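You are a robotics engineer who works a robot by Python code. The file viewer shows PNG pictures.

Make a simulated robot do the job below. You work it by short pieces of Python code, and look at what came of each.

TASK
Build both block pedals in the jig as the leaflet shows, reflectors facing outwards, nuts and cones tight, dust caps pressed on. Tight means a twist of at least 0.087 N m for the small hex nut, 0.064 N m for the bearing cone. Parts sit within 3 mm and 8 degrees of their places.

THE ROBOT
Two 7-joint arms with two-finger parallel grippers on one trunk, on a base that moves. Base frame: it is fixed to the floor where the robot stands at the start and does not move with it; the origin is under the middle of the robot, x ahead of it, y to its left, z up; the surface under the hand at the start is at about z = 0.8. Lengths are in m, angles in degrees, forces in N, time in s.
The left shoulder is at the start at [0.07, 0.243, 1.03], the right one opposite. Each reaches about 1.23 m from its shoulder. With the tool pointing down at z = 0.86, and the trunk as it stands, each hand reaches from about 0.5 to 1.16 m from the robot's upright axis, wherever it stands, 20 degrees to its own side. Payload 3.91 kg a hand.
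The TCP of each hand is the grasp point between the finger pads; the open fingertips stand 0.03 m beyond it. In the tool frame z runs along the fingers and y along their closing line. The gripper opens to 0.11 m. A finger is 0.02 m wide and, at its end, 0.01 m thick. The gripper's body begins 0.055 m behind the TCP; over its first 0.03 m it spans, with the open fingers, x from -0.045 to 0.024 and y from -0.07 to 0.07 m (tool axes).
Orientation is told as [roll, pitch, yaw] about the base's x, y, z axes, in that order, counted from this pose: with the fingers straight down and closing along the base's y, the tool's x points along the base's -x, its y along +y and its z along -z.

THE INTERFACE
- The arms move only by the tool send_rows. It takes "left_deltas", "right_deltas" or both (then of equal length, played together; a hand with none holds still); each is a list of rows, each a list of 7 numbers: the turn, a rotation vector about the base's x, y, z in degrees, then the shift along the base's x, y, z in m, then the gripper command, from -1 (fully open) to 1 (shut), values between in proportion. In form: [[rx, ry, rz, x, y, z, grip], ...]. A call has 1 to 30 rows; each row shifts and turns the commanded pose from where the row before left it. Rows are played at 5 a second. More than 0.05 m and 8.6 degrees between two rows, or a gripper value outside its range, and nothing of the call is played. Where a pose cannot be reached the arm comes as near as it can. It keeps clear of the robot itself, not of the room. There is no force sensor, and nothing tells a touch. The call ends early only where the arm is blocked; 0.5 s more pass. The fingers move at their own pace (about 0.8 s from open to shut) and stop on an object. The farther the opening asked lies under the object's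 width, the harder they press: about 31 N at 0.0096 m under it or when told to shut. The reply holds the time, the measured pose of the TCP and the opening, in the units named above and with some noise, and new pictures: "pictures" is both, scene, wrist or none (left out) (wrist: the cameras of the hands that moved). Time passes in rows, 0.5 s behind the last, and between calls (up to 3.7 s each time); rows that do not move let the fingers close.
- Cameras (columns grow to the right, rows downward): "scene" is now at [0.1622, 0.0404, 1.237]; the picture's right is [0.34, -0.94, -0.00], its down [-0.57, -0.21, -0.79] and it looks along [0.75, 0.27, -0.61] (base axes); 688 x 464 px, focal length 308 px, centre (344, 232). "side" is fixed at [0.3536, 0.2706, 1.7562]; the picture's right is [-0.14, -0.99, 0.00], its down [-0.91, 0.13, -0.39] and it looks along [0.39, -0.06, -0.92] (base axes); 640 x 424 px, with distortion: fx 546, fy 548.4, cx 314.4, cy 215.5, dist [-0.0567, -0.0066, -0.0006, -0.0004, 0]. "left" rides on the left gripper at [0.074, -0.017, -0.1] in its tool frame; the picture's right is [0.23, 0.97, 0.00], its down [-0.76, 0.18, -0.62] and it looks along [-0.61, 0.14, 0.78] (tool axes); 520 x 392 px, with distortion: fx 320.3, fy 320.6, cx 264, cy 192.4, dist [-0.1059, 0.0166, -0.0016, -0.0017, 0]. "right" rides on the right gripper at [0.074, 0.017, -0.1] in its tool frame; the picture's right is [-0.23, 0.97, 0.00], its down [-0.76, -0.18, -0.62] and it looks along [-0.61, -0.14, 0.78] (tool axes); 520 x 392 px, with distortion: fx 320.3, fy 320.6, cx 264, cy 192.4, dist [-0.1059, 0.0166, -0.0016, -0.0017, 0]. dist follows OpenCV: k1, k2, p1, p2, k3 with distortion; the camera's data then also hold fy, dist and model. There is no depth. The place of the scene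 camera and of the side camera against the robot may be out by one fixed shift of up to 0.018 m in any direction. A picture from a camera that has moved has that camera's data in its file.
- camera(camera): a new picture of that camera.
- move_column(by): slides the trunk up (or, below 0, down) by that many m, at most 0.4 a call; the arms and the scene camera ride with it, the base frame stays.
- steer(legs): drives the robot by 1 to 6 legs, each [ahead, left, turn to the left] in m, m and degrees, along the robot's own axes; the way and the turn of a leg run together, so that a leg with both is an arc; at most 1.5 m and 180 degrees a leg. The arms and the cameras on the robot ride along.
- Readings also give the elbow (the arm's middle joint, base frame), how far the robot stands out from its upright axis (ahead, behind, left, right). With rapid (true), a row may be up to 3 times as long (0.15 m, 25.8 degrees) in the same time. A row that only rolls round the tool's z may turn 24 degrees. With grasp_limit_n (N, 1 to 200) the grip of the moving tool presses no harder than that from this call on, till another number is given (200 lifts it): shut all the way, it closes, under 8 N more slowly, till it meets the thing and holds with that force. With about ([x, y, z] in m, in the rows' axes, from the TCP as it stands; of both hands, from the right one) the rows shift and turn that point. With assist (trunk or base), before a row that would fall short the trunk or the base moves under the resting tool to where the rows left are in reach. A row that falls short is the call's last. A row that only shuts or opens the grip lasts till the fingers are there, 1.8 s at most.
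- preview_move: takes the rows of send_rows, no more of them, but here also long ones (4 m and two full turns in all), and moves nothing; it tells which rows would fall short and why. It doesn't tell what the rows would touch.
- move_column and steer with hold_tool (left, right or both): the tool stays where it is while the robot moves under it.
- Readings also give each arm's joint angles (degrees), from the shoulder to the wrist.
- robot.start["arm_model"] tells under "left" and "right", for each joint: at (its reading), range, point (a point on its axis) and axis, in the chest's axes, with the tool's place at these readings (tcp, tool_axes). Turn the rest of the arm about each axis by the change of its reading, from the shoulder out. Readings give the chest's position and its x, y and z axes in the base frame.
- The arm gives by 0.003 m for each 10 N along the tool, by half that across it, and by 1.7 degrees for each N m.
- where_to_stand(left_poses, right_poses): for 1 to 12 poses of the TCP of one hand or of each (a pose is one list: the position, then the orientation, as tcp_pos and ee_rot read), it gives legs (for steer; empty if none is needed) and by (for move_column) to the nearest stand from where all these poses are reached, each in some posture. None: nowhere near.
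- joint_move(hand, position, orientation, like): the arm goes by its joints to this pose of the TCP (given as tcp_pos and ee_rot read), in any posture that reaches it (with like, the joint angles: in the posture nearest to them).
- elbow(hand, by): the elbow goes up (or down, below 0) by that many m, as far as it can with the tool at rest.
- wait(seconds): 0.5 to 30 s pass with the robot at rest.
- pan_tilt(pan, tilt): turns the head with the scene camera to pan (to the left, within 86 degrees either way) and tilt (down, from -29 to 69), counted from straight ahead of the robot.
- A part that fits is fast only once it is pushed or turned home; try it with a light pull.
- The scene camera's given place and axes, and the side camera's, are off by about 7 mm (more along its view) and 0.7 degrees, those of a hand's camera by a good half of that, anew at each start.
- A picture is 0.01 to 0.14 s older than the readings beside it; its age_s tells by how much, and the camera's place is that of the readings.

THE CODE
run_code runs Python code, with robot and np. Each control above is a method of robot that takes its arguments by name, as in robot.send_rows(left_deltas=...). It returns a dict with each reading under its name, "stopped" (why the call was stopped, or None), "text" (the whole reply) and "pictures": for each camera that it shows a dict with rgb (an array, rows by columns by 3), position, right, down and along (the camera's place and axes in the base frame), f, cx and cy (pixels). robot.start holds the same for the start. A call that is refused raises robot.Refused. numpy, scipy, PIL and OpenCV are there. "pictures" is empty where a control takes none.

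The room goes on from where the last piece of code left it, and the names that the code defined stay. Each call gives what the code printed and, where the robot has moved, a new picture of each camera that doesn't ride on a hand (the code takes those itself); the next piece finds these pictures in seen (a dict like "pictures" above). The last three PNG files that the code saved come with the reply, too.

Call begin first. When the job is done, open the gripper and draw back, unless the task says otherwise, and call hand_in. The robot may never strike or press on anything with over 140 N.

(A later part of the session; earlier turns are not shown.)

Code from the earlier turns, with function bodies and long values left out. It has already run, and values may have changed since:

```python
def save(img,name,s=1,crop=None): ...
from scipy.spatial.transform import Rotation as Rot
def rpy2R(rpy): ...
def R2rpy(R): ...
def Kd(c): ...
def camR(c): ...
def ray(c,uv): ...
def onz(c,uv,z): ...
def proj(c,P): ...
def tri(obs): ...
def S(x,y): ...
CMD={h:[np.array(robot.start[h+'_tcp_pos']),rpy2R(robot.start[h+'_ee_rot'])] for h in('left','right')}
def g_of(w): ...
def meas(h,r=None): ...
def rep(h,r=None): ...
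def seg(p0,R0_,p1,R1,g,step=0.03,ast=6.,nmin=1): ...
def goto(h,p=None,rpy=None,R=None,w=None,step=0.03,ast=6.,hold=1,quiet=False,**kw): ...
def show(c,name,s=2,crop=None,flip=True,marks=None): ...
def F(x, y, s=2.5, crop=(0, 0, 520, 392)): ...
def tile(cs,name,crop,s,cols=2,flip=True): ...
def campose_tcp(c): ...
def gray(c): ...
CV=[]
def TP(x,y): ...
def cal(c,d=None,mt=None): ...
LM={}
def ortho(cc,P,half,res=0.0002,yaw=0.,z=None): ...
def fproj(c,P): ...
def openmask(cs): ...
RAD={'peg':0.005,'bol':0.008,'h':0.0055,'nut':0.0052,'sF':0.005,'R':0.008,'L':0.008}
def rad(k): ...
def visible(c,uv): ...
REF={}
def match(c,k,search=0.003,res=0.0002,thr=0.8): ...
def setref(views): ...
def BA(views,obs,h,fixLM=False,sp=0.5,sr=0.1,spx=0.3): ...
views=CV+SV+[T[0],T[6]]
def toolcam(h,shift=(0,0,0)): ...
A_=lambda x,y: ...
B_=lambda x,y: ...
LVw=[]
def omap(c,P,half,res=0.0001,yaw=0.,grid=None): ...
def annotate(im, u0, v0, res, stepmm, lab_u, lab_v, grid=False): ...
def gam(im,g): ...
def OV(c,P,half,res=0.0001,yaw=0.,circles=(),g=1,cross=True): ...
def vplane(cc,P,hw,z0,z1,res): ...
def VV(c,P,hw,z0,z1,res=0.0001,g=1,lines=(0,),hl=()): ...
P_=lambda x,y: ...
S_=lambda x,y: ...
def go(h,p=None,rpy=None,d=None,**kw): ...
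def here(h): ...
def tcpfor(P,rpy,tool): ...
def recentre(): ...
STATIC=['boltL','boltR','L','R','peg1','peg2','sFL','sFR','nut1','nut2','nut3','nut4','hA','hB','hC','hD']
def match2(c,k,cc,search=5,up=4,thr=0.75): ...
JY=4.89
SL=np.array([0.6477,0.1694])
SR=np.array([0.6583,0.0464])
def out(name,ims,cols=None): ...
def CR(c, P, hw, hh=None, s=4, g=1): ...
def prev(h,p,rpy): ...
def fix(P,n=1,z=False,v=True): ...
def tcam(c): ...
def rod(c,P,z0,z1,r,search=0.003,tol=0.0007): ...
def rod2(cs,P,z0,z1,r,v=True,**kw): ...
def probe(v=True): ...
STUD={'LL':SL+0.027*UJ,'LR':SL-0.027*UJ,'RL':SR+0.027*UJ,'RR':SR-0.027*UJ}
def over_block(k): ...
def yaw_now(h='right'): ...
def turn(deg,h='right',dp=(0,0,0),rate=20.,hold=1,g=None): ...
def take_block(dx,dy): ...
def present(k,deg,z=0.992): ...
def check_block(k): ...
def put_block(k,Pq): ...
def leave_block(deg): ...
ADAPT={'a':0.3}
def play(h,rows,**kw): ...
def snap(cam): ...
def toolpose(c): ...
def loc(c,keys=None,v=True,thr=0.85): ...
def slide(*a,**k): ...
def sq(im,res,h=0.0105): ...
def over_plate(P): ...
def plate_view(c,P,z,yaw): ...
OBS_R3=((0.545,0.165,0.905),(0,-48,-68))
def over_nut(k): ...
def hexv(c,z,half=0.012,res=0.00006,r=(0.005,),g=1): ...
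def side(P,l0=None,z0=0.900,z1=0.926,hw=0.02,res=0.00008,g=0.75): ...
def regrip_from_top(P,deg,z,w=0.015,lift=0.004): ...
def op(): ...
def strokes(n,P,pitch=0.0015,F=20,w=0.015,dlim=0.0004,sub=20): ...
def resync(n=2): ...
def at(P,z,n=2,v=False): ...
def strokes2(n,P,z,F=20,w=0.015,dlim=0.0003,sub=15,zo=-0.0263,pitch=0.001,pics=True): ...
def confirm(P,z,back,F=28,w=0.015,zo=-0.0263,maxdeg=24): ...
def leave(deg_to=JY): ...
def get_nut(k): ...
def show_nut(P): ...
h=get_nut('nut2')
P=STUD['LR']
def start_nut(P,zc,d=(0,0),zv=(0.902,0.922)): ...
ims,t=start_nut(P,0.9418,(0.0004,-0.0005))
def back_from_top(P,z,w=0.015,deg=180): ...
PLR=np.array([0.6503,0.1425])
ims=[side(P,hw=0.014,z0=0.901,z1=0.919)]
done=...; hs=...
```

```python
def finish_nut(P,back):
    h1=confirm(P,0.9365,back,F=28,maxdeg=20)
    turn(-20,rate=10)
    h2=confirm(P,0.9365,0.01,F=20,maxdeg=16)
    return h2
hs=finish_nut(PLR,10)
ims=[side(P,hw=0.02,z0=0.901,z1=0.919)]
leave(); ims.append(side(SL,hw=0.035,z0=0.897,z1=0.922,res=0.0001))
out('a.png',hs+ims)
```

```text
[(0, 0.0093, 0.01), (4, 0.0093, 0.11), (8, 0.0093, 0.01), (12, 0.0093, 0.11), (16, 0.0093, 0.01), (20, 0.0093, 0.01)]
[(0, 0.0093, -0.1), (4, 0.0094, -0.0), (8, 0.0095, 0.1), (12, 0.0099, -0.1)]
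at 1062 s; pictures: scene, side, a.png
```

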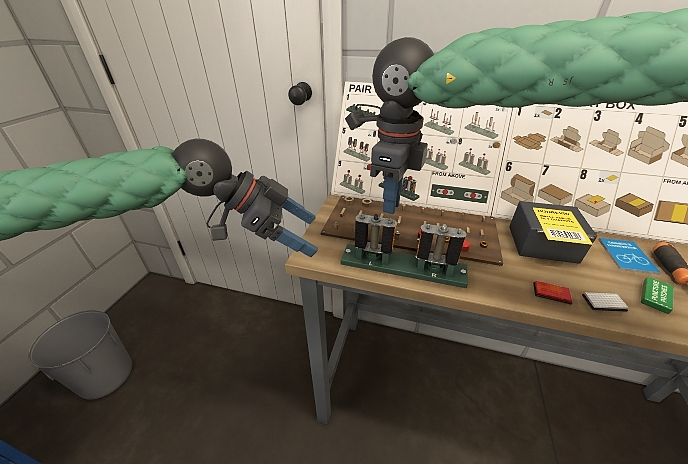

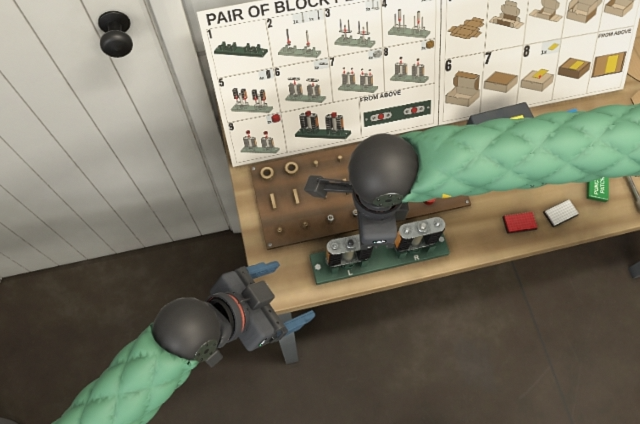

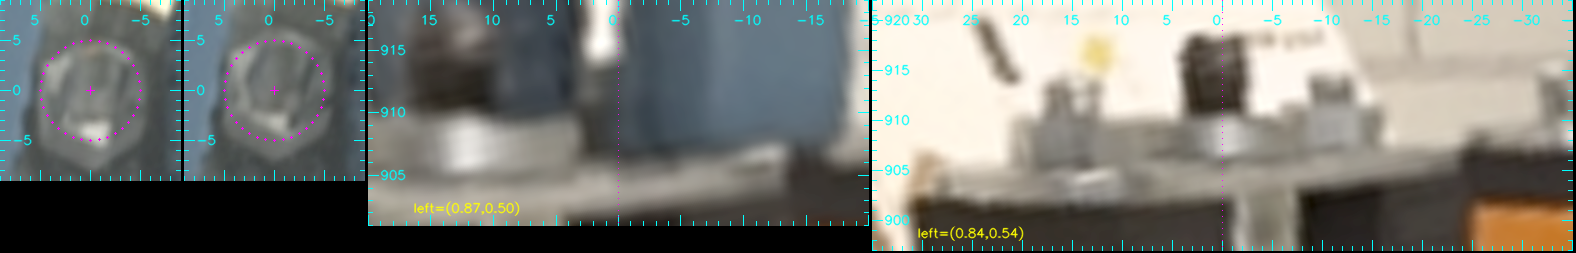

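```python
new={'cap1':[(0,245,118),(13,945,896)],'cone1':[(0,309,107),(13,862,921)],'cap2':[(0,359,108),(13,799,909)],'cone2':[(0,396,81),(13,733,962)]}
RAD['cap']=0.0075; RAD['cone']=0.0075
for k,v in new.items(): LM[k]=tri([(cal(CV[i]),TP(x,y)) for i,x,y in v])[0]
def setref1(k,views):
    best=None; P=LM[k]
    for c in views:
        cc=cal(c); v=cc['position']-P; s=v[2]/np.linalg.norm(v)
        if (P-cc['position'])@cc['along']<0.05: continue
        im,uv=ortho(cc,P,rad(k))
        if visible(c,uv) and (best is None or s>best[0]): best=(s,im)
    REF[k]=best[1]
for k in('cone1','cone2'):
    for it in range(2):
        setref1(k,views); ob=[(cal(c),uv) for c in views for uv in [match(c,k,0.003,thr=0.8)] if uv is not None]
        LM[k],e=tri(ob)
    print(k,LM[k],len(ob),np.round(np.max(e)*1000,2))
for k in('cap1','cap2'): print(k,LM[k])
out('a.png',[OV(c,LM[k],0.013,0.0001,circles=(0.007,0.0035) if 'cone' in k else (0.01,)) for k in new for c in (CV[3],CV[13])],cols=4)
out('b.png',[VV(c,LM[k],0.016,0.80,0.83,0.0001) for k in('cap1','cone1') for c in (LVw[-1],)])
ADAPT['a']=0.3
go('right',(0.73,0.19,0.97),(0,0,JY),w=0.024,ast=8,quiet=True)
t=prev('left',*OBS_R3); print(t)
go('left',(0.535,0.27,0.91),(0,-46,-68),w=0.08,quiet=True); go('left',*OBS_R3,hold=3)
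l=snap('left'); loc(l); SD={'d':l.get('d'),'off':l['off']}
```

```text
cone1 [0.7598 0.033  0.8162] 11 0.25
cone2 [ 0.7704 -0.0441  0.8162] 9 0.21
cap1 [0.7572 0.0838 0.8224]
cap2 [ 0.7477 -0.0036  0.8215]
every row is in reach
t=1067 left pos=[0.5457 0.1648 0.9048] rot=[-0.3, -48.2, -67.9] open=0.0801 err(mm)=[ 0.3 -1.4  2.6] rerr=[-0.3  0.1 -0.1] j=[67.3, 70.2, -64.1, 141.2, 87.3, -50.4, 1.4] stop=None
left loc d [ 1.47  0.55  0.51 -0.   -0.02  0.03] {'R': 0.07}
at 1067 s; pictures: scene, side, a.png, b.png
```

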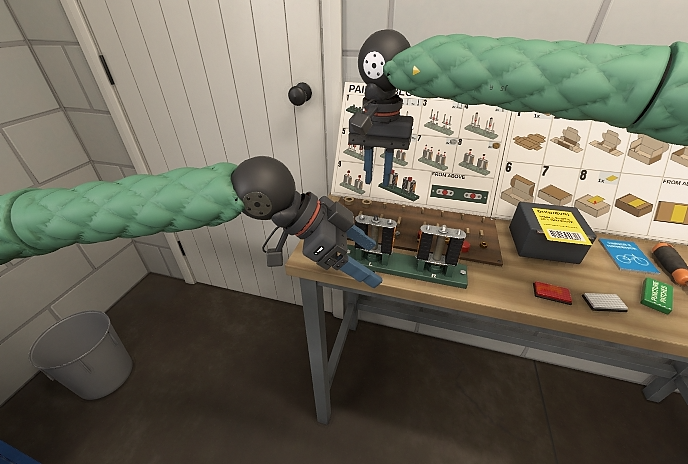

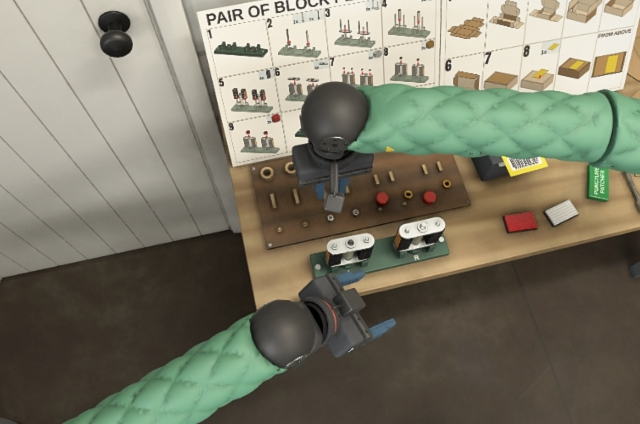

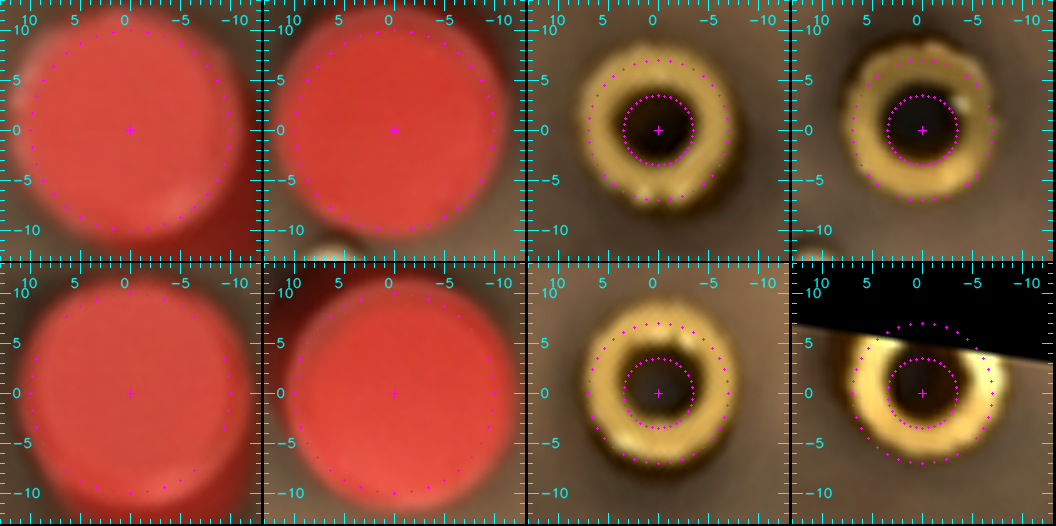

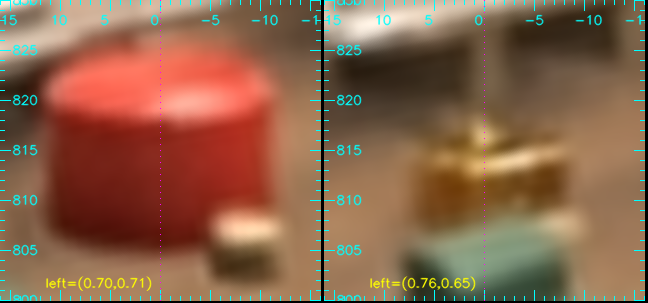

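```python
STATIC+=['cone1','cone2']
_m2=match2
def match2(c,k,cc,**kw):
    if k.startswith('cone'):
        v=cc['position']-LM[k]
        if v[2]/np.linalg.norm(v)<0.6: return None
    return _m2(c,k,cc,**kw)
def get_nut(k,z=0.8485):
    P=LM[k][:2]; ADAPT['a']=0.3
    go('right',(P[0],P[1],0.965),(0,0,JY),w=0.024,ast=8,quiet=True)
    go('right',(P[0],P[1],0.868),step=0.015,hold=2,quiet=True); ADAPT['a']=0
    at(P,0.868,1); go('right',d=(0,0,-0.017),step=0.005,w=0.016,hold=2,quiet=True)
    at(P,z,4); a,t,e=probe(); print(a['nlm'])
    assert np.abs(t[:2]-P).max()<0.0012 and abs(t[2]-z)<0.0012
    go('right',w=0.0,hold=5,quiet=True,grasp_limit_n=25); print('grip',op())
    STATIC.remove(k); assert 0.0085<op()<0.0105
    go('right',d=(0,0,0.01),step=0.003,quiet=True)
    go('right',d=(0,0,0.10),step=0.02,quiet=True)
    return hexv(a,0.8237-t[2],res=0.0001)
h=get_nut('nut3'); P=STUD['RL']
out('a.png',[h]+show_nut(P+[0.0001,0.0001]))
```

```text
tcp [0.7313 0.1862 0.8482] lag [ 0.04 -0.04 -0.06] open 0.0154
3
grip 0.0092
  tcp [0.656  0.0728 0.9471] lag [-0.11 -0.59  0.1 ] open 0.0092
at 1084 s; pictures: scene, side, a.png
```

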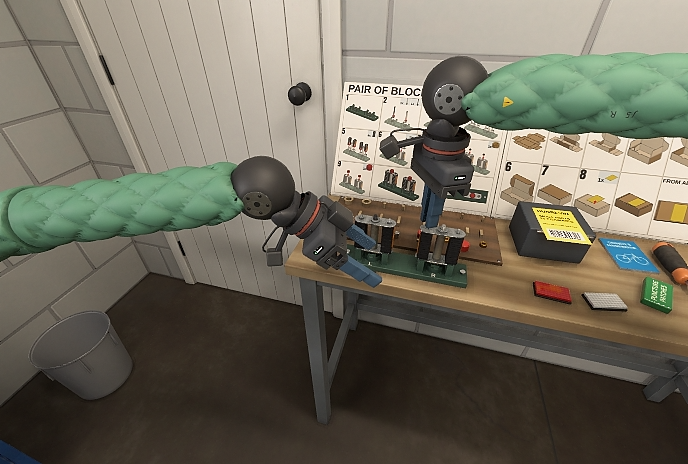

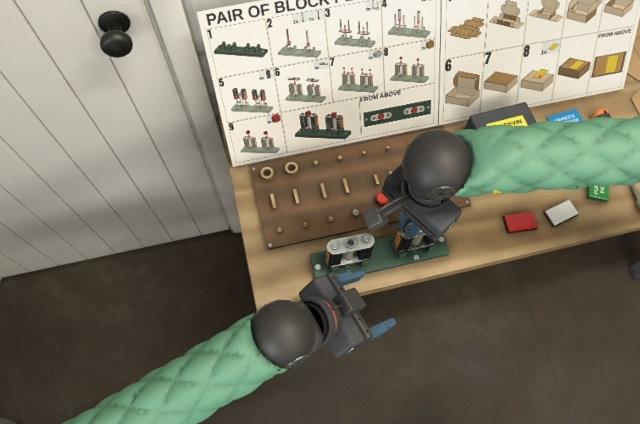

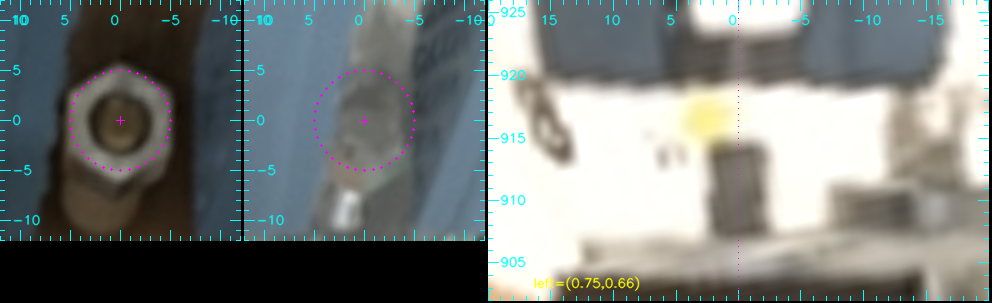

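```python
PRL=np.array([0.6561,0.0733])
def pressed(n,P,z,first=True,w=0.015,F=20,press=0.0015):
    for k in range(n):
        if k>0 or not first:
            at(P,z,2); go('right',w=0,hold=4,quiet=True,grasp_limit_n=F); go('right',d=(0,0,-press),hold=2,quiet=True)
        turn(-60,rate=7,dp=(0,0,-0.00015),hold=1); print('pressed stroke',k,op())
        go('right',d=(0,0,press*0.7),hold=1,quiet=True); go('right',w=w,hold=3,quiet=True); turn(60,rate=20)
ims,t=start_nut(P,0.9391,(0.0,0.0003))
pressed(3,PRL,0.9380)
at(PRL,0.9375,2); ims.append(side(P,hw=0.016,z0=0.902,z1=0.922))
out('a.png',ims)
```

```text
tcp [0.6557 0.0732 0.9411] lag [-0.4  -0.49  0.02] open 0.0092
  tcp [0.6563 0.0734 0.9387] lag [ 0.22 -0.28  1.13] open 0.0092
pressed stroke 0 0.0092
pressed stroke 1 0.0093
pressed stroke 2 0.0092
at 1112 s; pictures: scene, side, a.png
```

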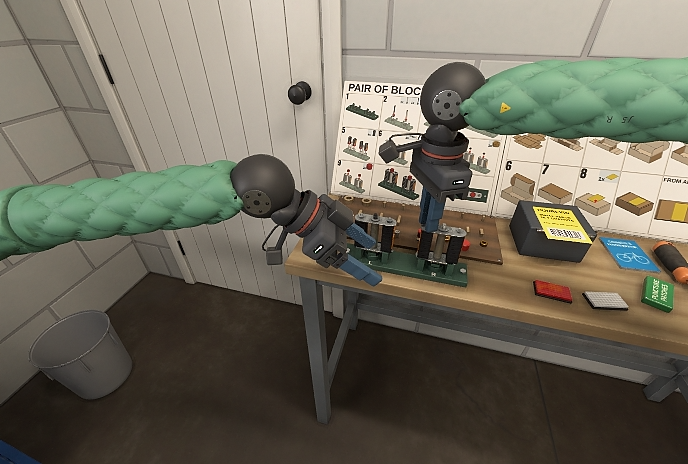

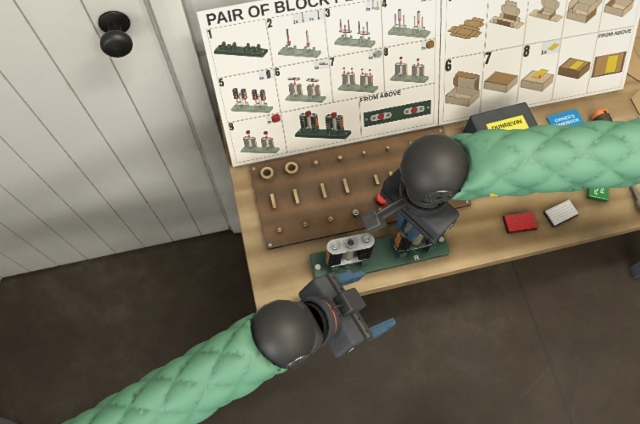

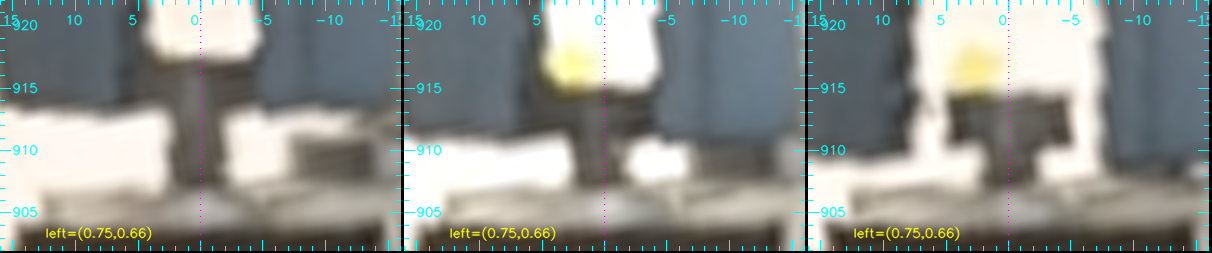

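```python
def run_down(Pq,P,z):
    ims=[]
    done,hs=strokes2(8,Pq,z+0.0005,pics=False); ims.append(side(P,hw=0.014,z0=0.901,z1=0.919))
    if not done:
        done,hs=strokes2(8,Pq,z,pics=False); ims.append(side(P,hw=0.014,z0=0.901,z1=0.919))
    if not done:
        done,hs=strokes2(10,Pq,z); ims.append(side(P,hw=0.014,z0=0.901,z1=0.919))
    out('a.png',ims+hs[-2:]); return done
run_down(PRL,P,0.9365)
```

```text
8 strokes free
8 strokes free
stroke 2 0.0096 [0.0096, 0.0095, 0.0096, 0.0095]
stroke 5 0.009 [0.009, 0.009, 0.0091, 0.0091]
stroke 6 jaws pried 0.0094 [0.0094, 0.0097, 0.0104] yaw -100.1 [0.2, -0.2, -100.4]
at 1321 s; pictures: scene, side, a.png
```

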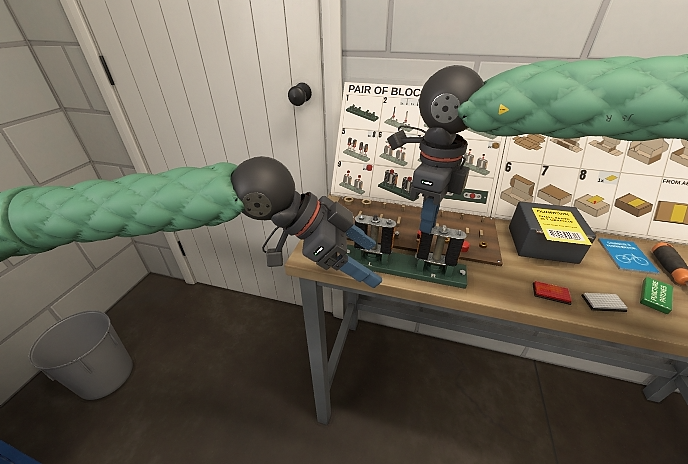

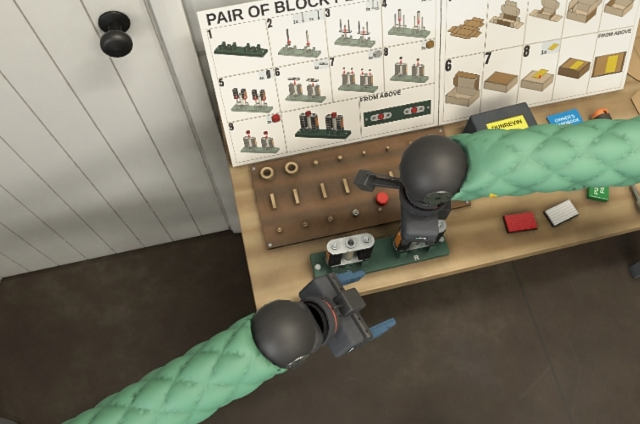

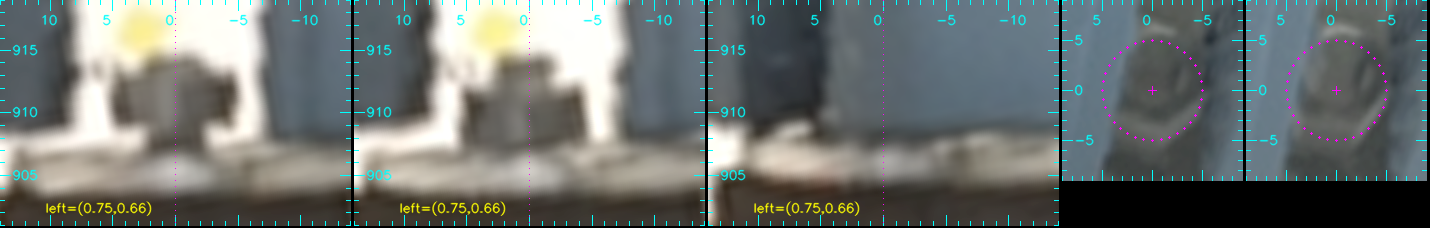

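```python
def finish_nut(P,back,z=0.9362):
    h1=confirm(P,z,back,F=28,maxdeg=20)
    turn(-20,rate=10)
    return confirm(P,z,0.01,F=20,maxdeg=16)
hs=finish_nut(PRL,24)
leave(); hs.append(side(SR,hw=0.035,z0=0.897,z1=0.922,res=0.0001)); out('b.png',hs)
h=get_nut('nut4',z=0.849); P=STUD['RR']
out('a.png',[h]+show_nut(P+[0.0001,0.0002]))
```

```text
[(0, 0.0091, -0.39), (4, 0.0091, 0.01), (8, 0.0091, 0.11), (12, 0.0091, 0.01), (16, 0.0091, 0.01), (20, 0.0091, -0.19)]
[(0, 0.0095, -0.3), (4, 0.0096, -0.0), (8, 0.0096, -0.0), (12, 0.0099, -0.4), (16, 0.0101, -0.1)]
  tcp [0.7348 0.1384 0.8493] lag [-0.45 -0.34  0.35] open 0.0159
3
grip 0.0094
  tcp [0.6611 0.0198 0.9468] lag [ 0.44  0.09 -0.2 ] open 0.0094
at 1366 s; pictures: scene, side, b.png, a.png
```

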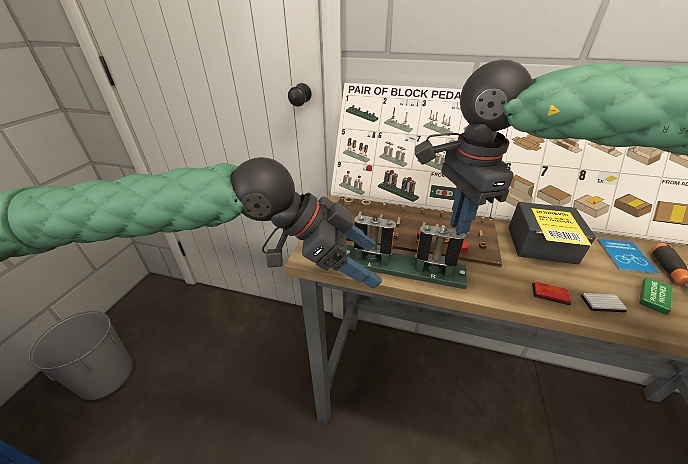

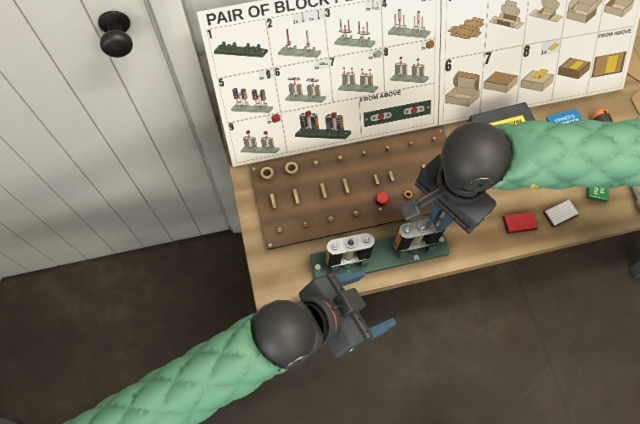

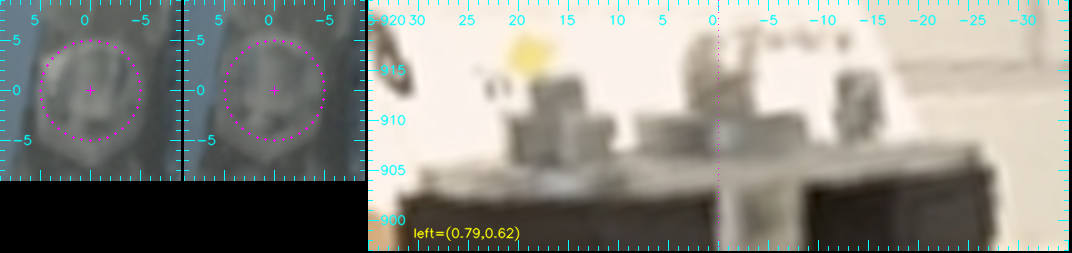

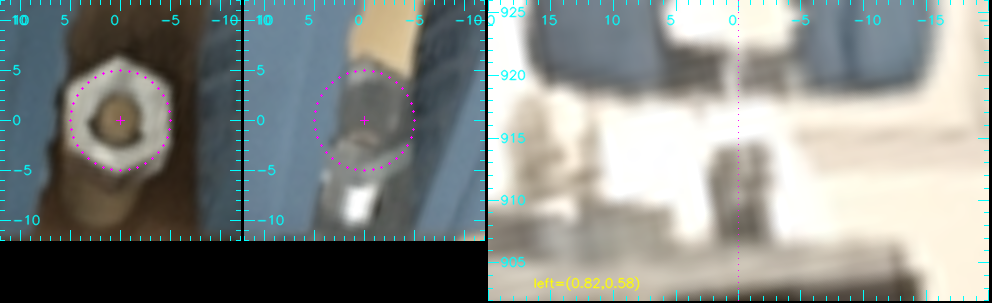

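```python
PRR=np.array([0.6605,0.0197])
ims,t=start_nut(P,0.9398,(-0.0006,-0.0003))
assert t[2]<0.941
pressed(3,PRR,0.9380)
at(PRR,0.9375,2); ims.append(side(P,hw=0.016,z0=0.902,z1=0.922))
out('a.png',ims)
```

```text
tcp [0.6601 0.0193 0.9421] lag [-0.03 -0.06  0.3 ] open 0.0094
  tcp [0.6602 0.0192 0.9391] lag [ 0.06 -0.16  0.83] open 0.0094
pressed stroke 0 0.0094
pressed stroke 1 0.0095
pressed stroke 2 0.0096
at 1394 s; pictures: scene, side, a.png
```

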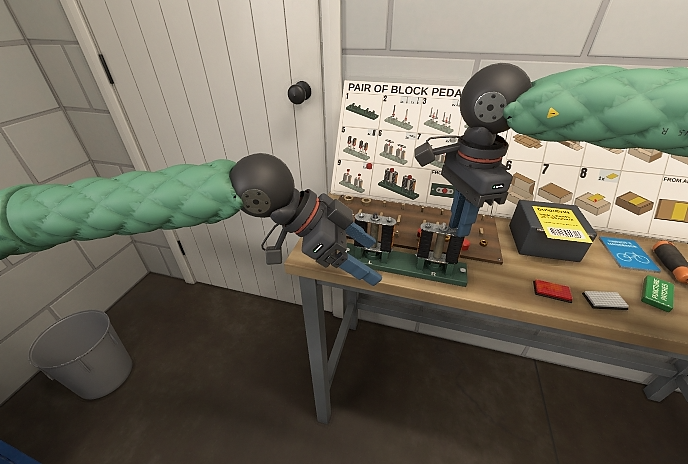

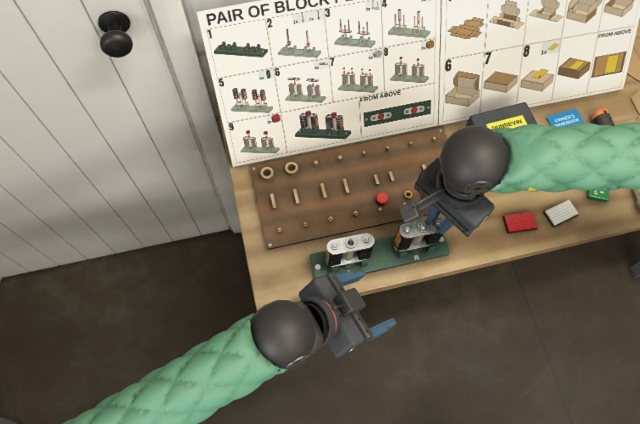

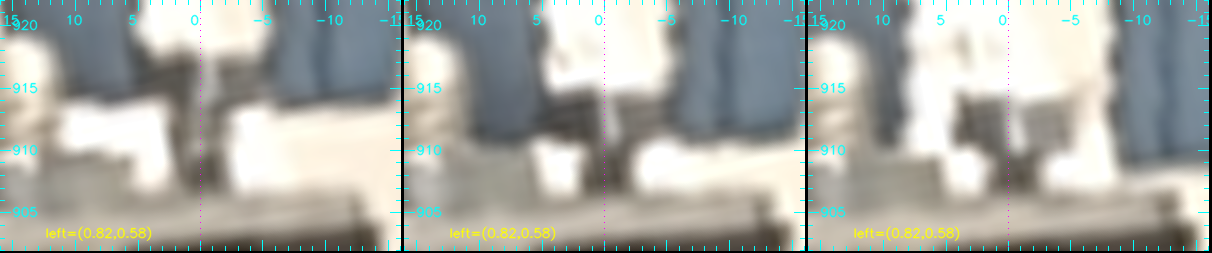

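```python
run_down(PRR,P,0.9364)
```

```text
stroke 7 0.0094 [0.0094, 0.0094, 0.0094, 0.0093]
8 strokes free
8 strokes free
stroke 5 0.009 [0.0091, 0.0091, 0.0091, 0.0091]
stroke 6 jaws pried 0.0094 [0.0095, 0.0101] yaw -85.1 [0.0, -0.4, -85.2]
at 1600 s; pictures: scene, side, a.png
```

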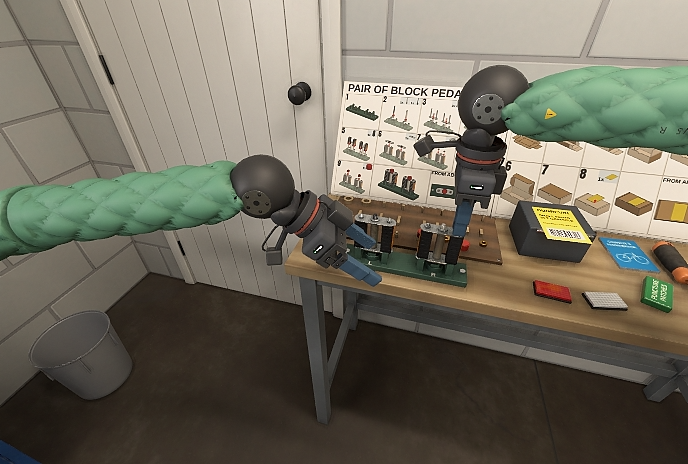

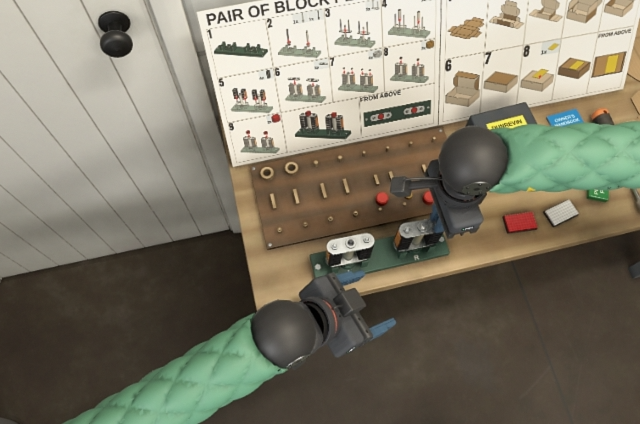

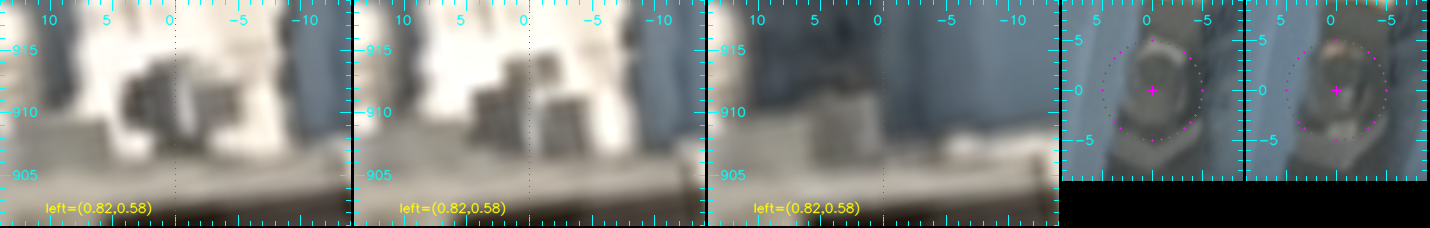

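```python
hs=finish_nut(PRR,13)
leave(); hs.append(side(SR,hw=0.035,z0=0.897,z1=0.922,res=0.0001)); out('b.png',hs)
CONE={'cone1':np.array([0.7605,0.0334]),'cone2':np.array([0.7714,-0.0444])}
def over_small(P,z,w,zo):
    ADAPT['a']=0.3
    go('right',(P[0],P[1],0.967),(0,0,JY),w=w,ast=8,quiet=True)
    go('right',(P[0],P[1],0.868),step=0.015,hold=2,quiet=True); ADAPT['a']=0
    at(P,0.868,2); go('right',d=(0,0,z+0.002-0.868),step=0.005,hold=2,quiet=True)
    at(P,z,3); a,t,e=probe(); print(a.get('nlm')); return a,t
a,t=over_small(CONE['cone2'],0.8392,0.023,0)
out('a.png',[hexv(a,0.8162-t[2],0.016,0.00007,r=(0.0035,0.0078)),CR(a,LM['cone2'],70,60,3)])
```

```text
[(0, 0.009, -0.19), (4, 0.009, 0.31), (8, 0.0091, -0.09), (12, 0.009, 0.01), (16, 0.0091, 0.01), (20, 0.0091, -0.29)]
[(0, 0.0092, -0.4), (4, 0.0093, -0.0), (8, 0.0094, -0.0), (12, 0.0098, 0.1)]
  tcp [ 0.7711 -0.0444  0.8391] lag [-0.27  0.03 -0.05] open 0.0233
3
at 1631 s; pictures: scene, side, b.png, a.png
```

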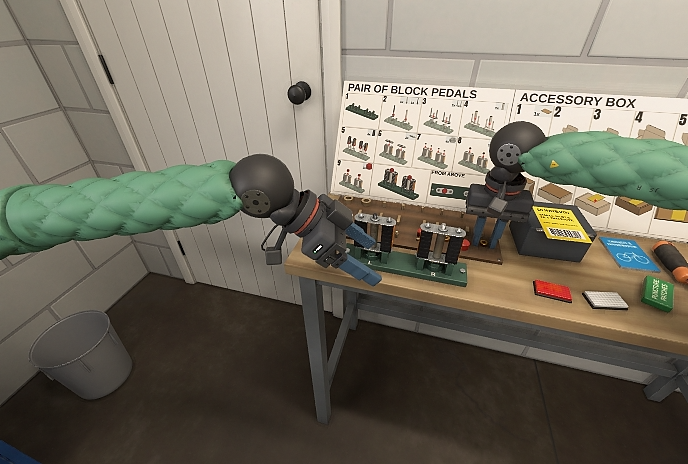

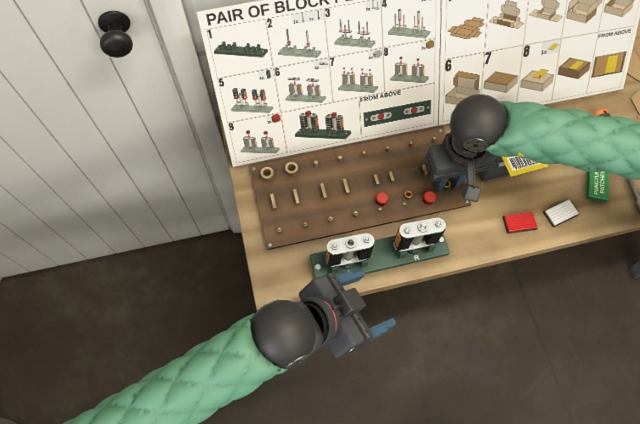

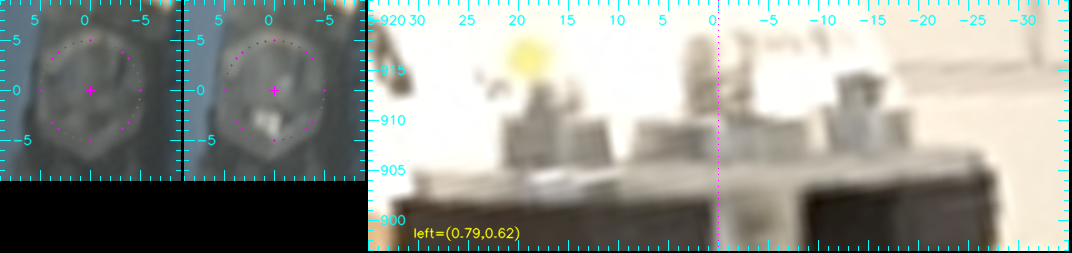

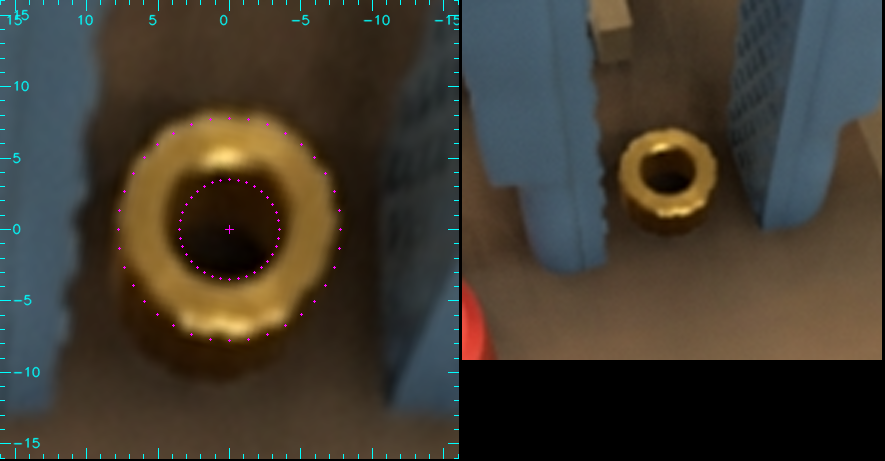

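```python
def lift_to(P,z,deg=-60):
    go('right',d=(0,0,0.01),step=0.003,quiet=True)
    go('right',d=(0,0,0.965-here('right')[2]),step=0.02,quiet=True)
    go('right',(P[0],P[1],0.965),step=0.025,hold=1,quiet=True)
    turn(deg,rate=15); resync()
    go('right',(P[0],P[1],z+0.0005),step=0.004,hold=2,quiet=True); at(P,z,3)
    return probe()
go('right',d=(0.0003,0,0),hold=1,quiet=True)
go('right',w=0.0,hold=5,quiet=True,grasp_limit_n=20); print(op()); STATIC.remove('cone2')
P=SR.copy()
b,t,e=lift_to(P,0.9525)
out('a.png',[hexv(b,-0.023,0.014,0.0001,r=(0.0035,0.0078),g=0.8),side(P,hw=0.02,z0=0.903,z1=0.932)])
```

```text
0.0146
  tcp [0.6585 0.0461 0.9527] lag [ 0.21 -0.34  0.25] open 0.0146
at 1643 s; pictures: scene, side, a.png
```

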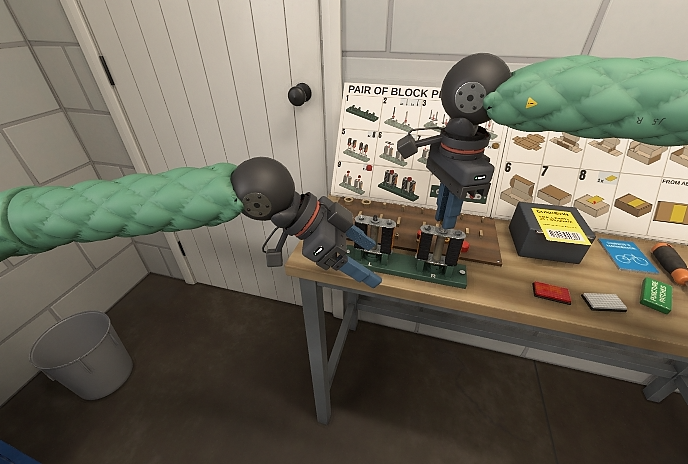

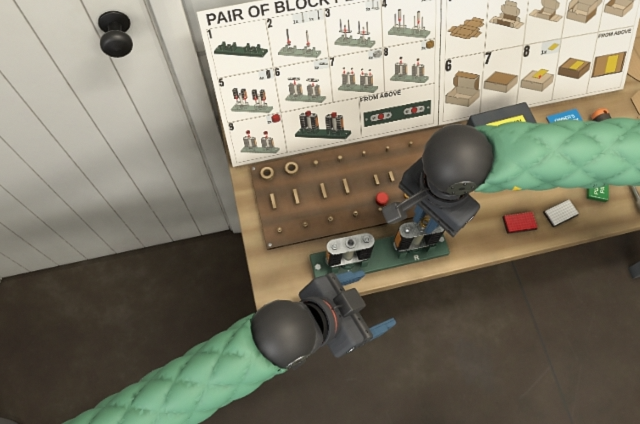

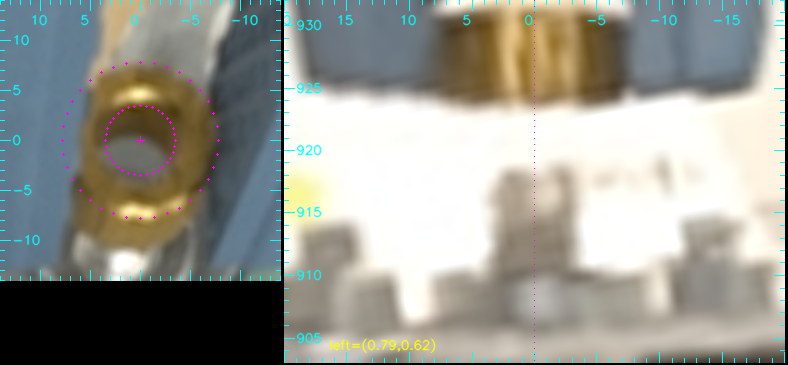

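```python
def feel(P,z0,zmin,dz=0.001,lim=1.0):
    go('right',d=(0,0,z0-here('right')[2]),step=0.001,hold=2,quiet=True); probe()
    while here('right')[2]>zmin:
        go('right',d=(0,0,-dz),step=0.0005,hold=2,quiet=True); c,t,e=probe()
        if e[2]>lim: break
    return t
go('right',d=(-0.0003,-0.0001,0),hold=1,quiet=True)
t=feel(P,0.9465,0.9395)
out('a.png',[side(P,hw=0.02,z0=0.903,z1=0.928)])
```

```text
tcp [0.6584 0.0464 0.9466] lag [0.44 0.1  0.13] open 0.0146
  tcp [0.6581 0.0461 0.945 ] lag [ 0.08 -0.22 -0.54] open 0.0146
  tcp [0.6577 0.0462 0.9447] lag [-0.26 -0.1   0.21] open 0.0146
  tcp [0.6579 0.0465 0.9444] lag [-0.06  0.2   0.95] open 0.0146
  tcp [0.658  0.0466 0.9444] lag [0.03 0.27 1.9 ] open 0.0146
at 1649 s; pictures: scene, side, a.png
```

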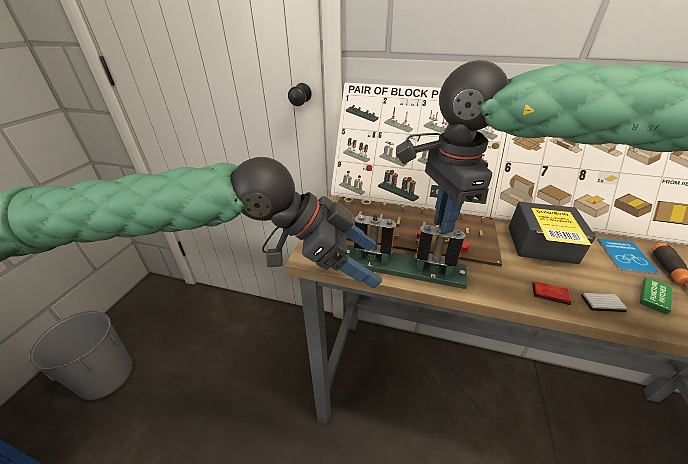

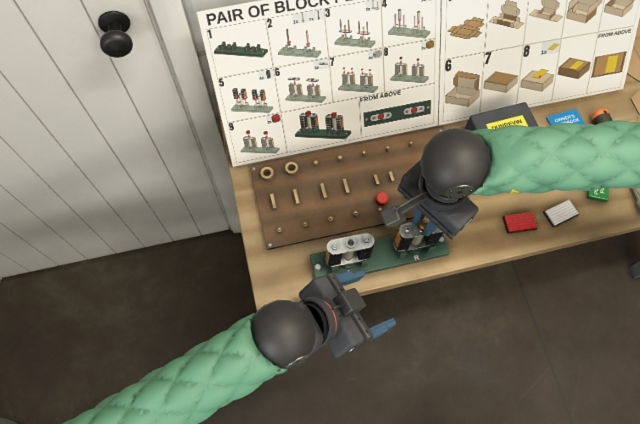

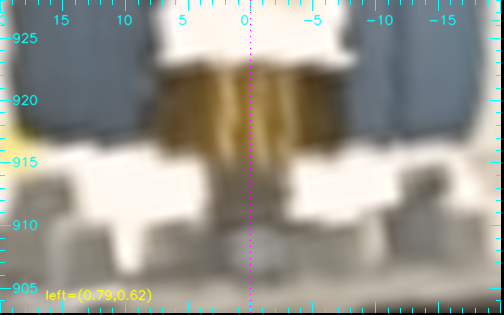

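```python
PC=np.array([0.6582,0.0464])
go('right',d=(0,0,0.0004),hold=1,quiet=True)
turn(-180,rate=10,dp=(0,0,-0.0004),hold=2); probe()
go('right',d=(0,0,0.0008),hold=1,quiet=True); go('right',w=0.020,hold=3,quiet=True); turn(180,rate=20,hold=2)
at(PC,0.9425,2)
sv=lambda:side(P,hw=0.014,z0=0.904,z1=0.926)
ims=[sv()]
def cstroke(Pq,z,F=15,deg=180,pitch=0.0012,w=0.020):
    at(Pq,z,2); go('right',w=0,hold=4,quiet=True,grasp_limit_n=F); o=[op()]
    for j in range(3):
        turn(-deg/3,rate=10,dp=(0,0,-pitch*deg/3/360),hold=1); o.append(op())
    go('right',w=w,hold=3,quiet=True); turn(deg,rate=20,hold=2); print(o)
for i in range(2):
    cstroke(PC,0.9422); ims.append(sv())
out('a.png',ims)
```

```text
tcp [0.6579 0.0471 0.9432] lag [-0.08  0.83  0.71] open 0.0146
[0.0145, 0.0145, 0.0145, 0.0145]
[0.0145, 0.0145, 0.0145, 0.0145]
at 1684 s; pictures: scene, side, a.png
```

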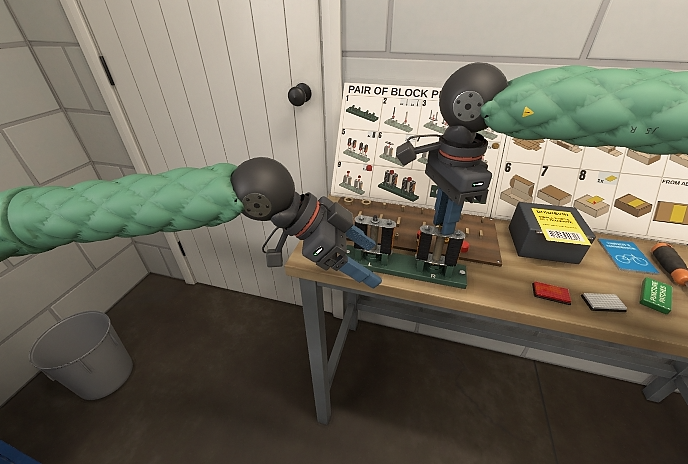

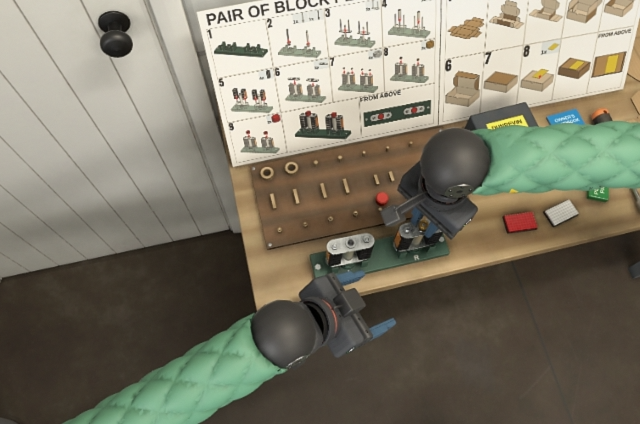

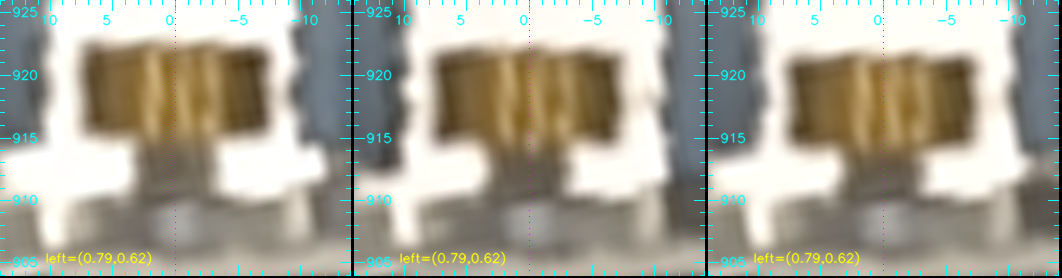

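```python
ims=[]
for i in range(8):
    cstroke(PC,0.9415 if i<2 else 0.9408,pitch=0.001); ims.append(side(P,hw=0.012,z0=0.905,z1=0.924,res=0.00007))
out('a.png',ims,cols=4)
```

```text
[0.0145, 0.0145, 0.0145, 0.0145]
[0.0144, 0.0144, 0.0144, 0.0144]
[0.0146, 0.0146, 0.0146, 0.0146]
[0.0143, 0.0143, 0.0143, 0.0143]
[0.0145, 0.0145, 0.0145, 0.0145]
[0.0143, 0.0147, 0.0147, 0.0149]
[0.0147, 0.0146, 0.0145, 0.015]
[0.015, 0.0145, 0.0144, 0.0149]
at 1774 s; pictures: scene, side, a.png
```

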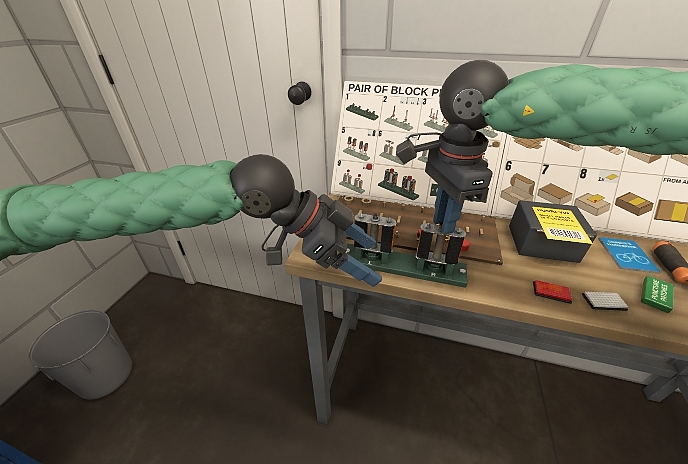

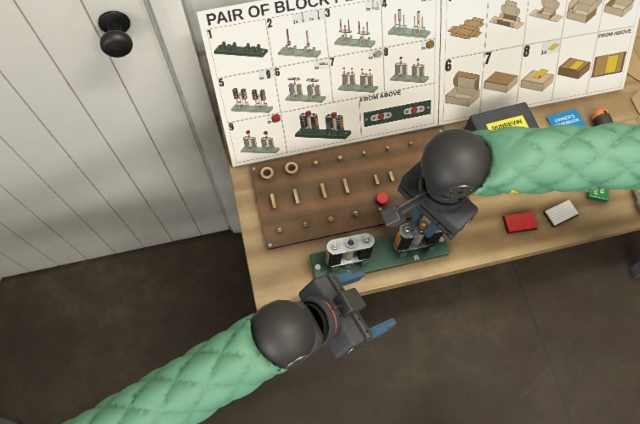

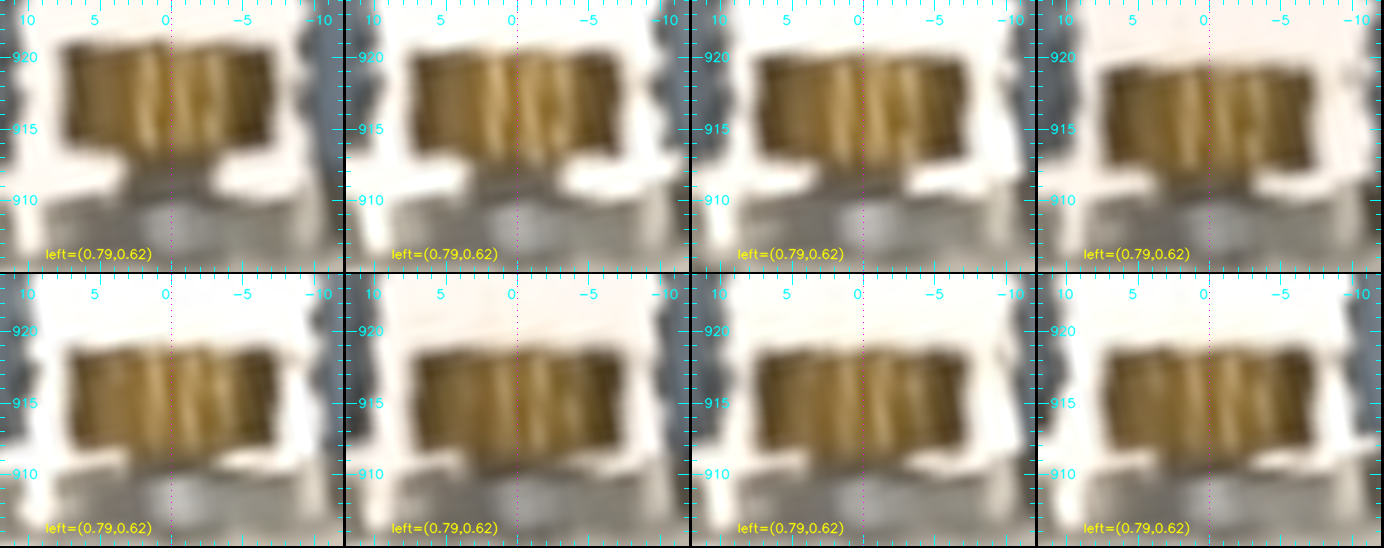

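```python
def give(Pq,z,F,n=12,step=5,w=0.020):
    at(Pq,z,2)
    if F: go('right',w=0,hold=4,quiet=True,grasp_limit_n=F)
    E=[];O=[]
    for j in range(n):
        turn(-step,rate=2.5,hold=1); c=snap('right')
        E.append(Rot.from_matrix(toolpose(c)[1]@CMD['right'][1].T).as_rotvec(degrees=True)[2]); O.append(op())
    if F: go('right',w=w,hold=3,quiet=True)
    turn(n*step,rate=20,hold=2)
    print('F',F,'mean yaw lag %.2f'%np.mean(E[2:]),np.round(E,2),O if F else ''); return np.mean(E[2:])
sv=lambda:side(P,hw=0.012,z0=0.905,z1=0.924,res=0.00007)
ims=[sv()]
e0=give(PC,0.9408,0)
e1=give(PC,0.9408,15); ims.append(sv())
e2=give(PC,0.9408,24); ims.append(sv())
e3=give(PC,0.9408,15); ims.append(sv())
print('twist N m',np.round((np.array([e1,e2,e3])-e0)/1.7,3))
out('a.png',ims)
```

```text
F 0 mean yaw lag -0.34 [-0.44 -0.36 -0.56 -0.17 -0.29 -0.4  -0.26 -0.11 -0.43 -0.34 -0.59 -0.26] 
F 15 mean yaw lag -0.19 [-0.19 -0.11 -0.23 -0.14 -0.05  0.02 -0.19 -0.07 -0.34 -0.4  -0.09 -0.44] [0.0148, 0.0147, 0.0147, 0.0147, 0.0146, 0.0146, 0.0147, 0.015, 0.015, 0.015, 0.015, 0.0148]
F 24 mean yaw lag -0.09 [-0.21 -0.06  0.01 -0.08 -0.17 -0.36 -0.03 -0.09 -0.07  0.03 -0.1  -0.06] [0.0148, 0.0147, 0.0147, 0.0146, 0.0144, 0.0144, 0.0145, 0.0145, 0.0147, 0.0147, 0.0148, 0.0147]
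F 15 mean yaw lag -0.17 [-0.26 -0.11  0.   -0.24 -0.13 -0.04 -0.36 -0.05 -0.3  -0.12 -0.32 -0.11] [0.0146, 0.0146, 0.0146, 0.0148, 0.0147, 0.0145, 0.0146, 0.0143, 0.0147, 0.0147, 0.0147, 0.0147]
twist N m [0.088 0.147 0.103]
at 1830 s; pictures: scene, side, a.png
```

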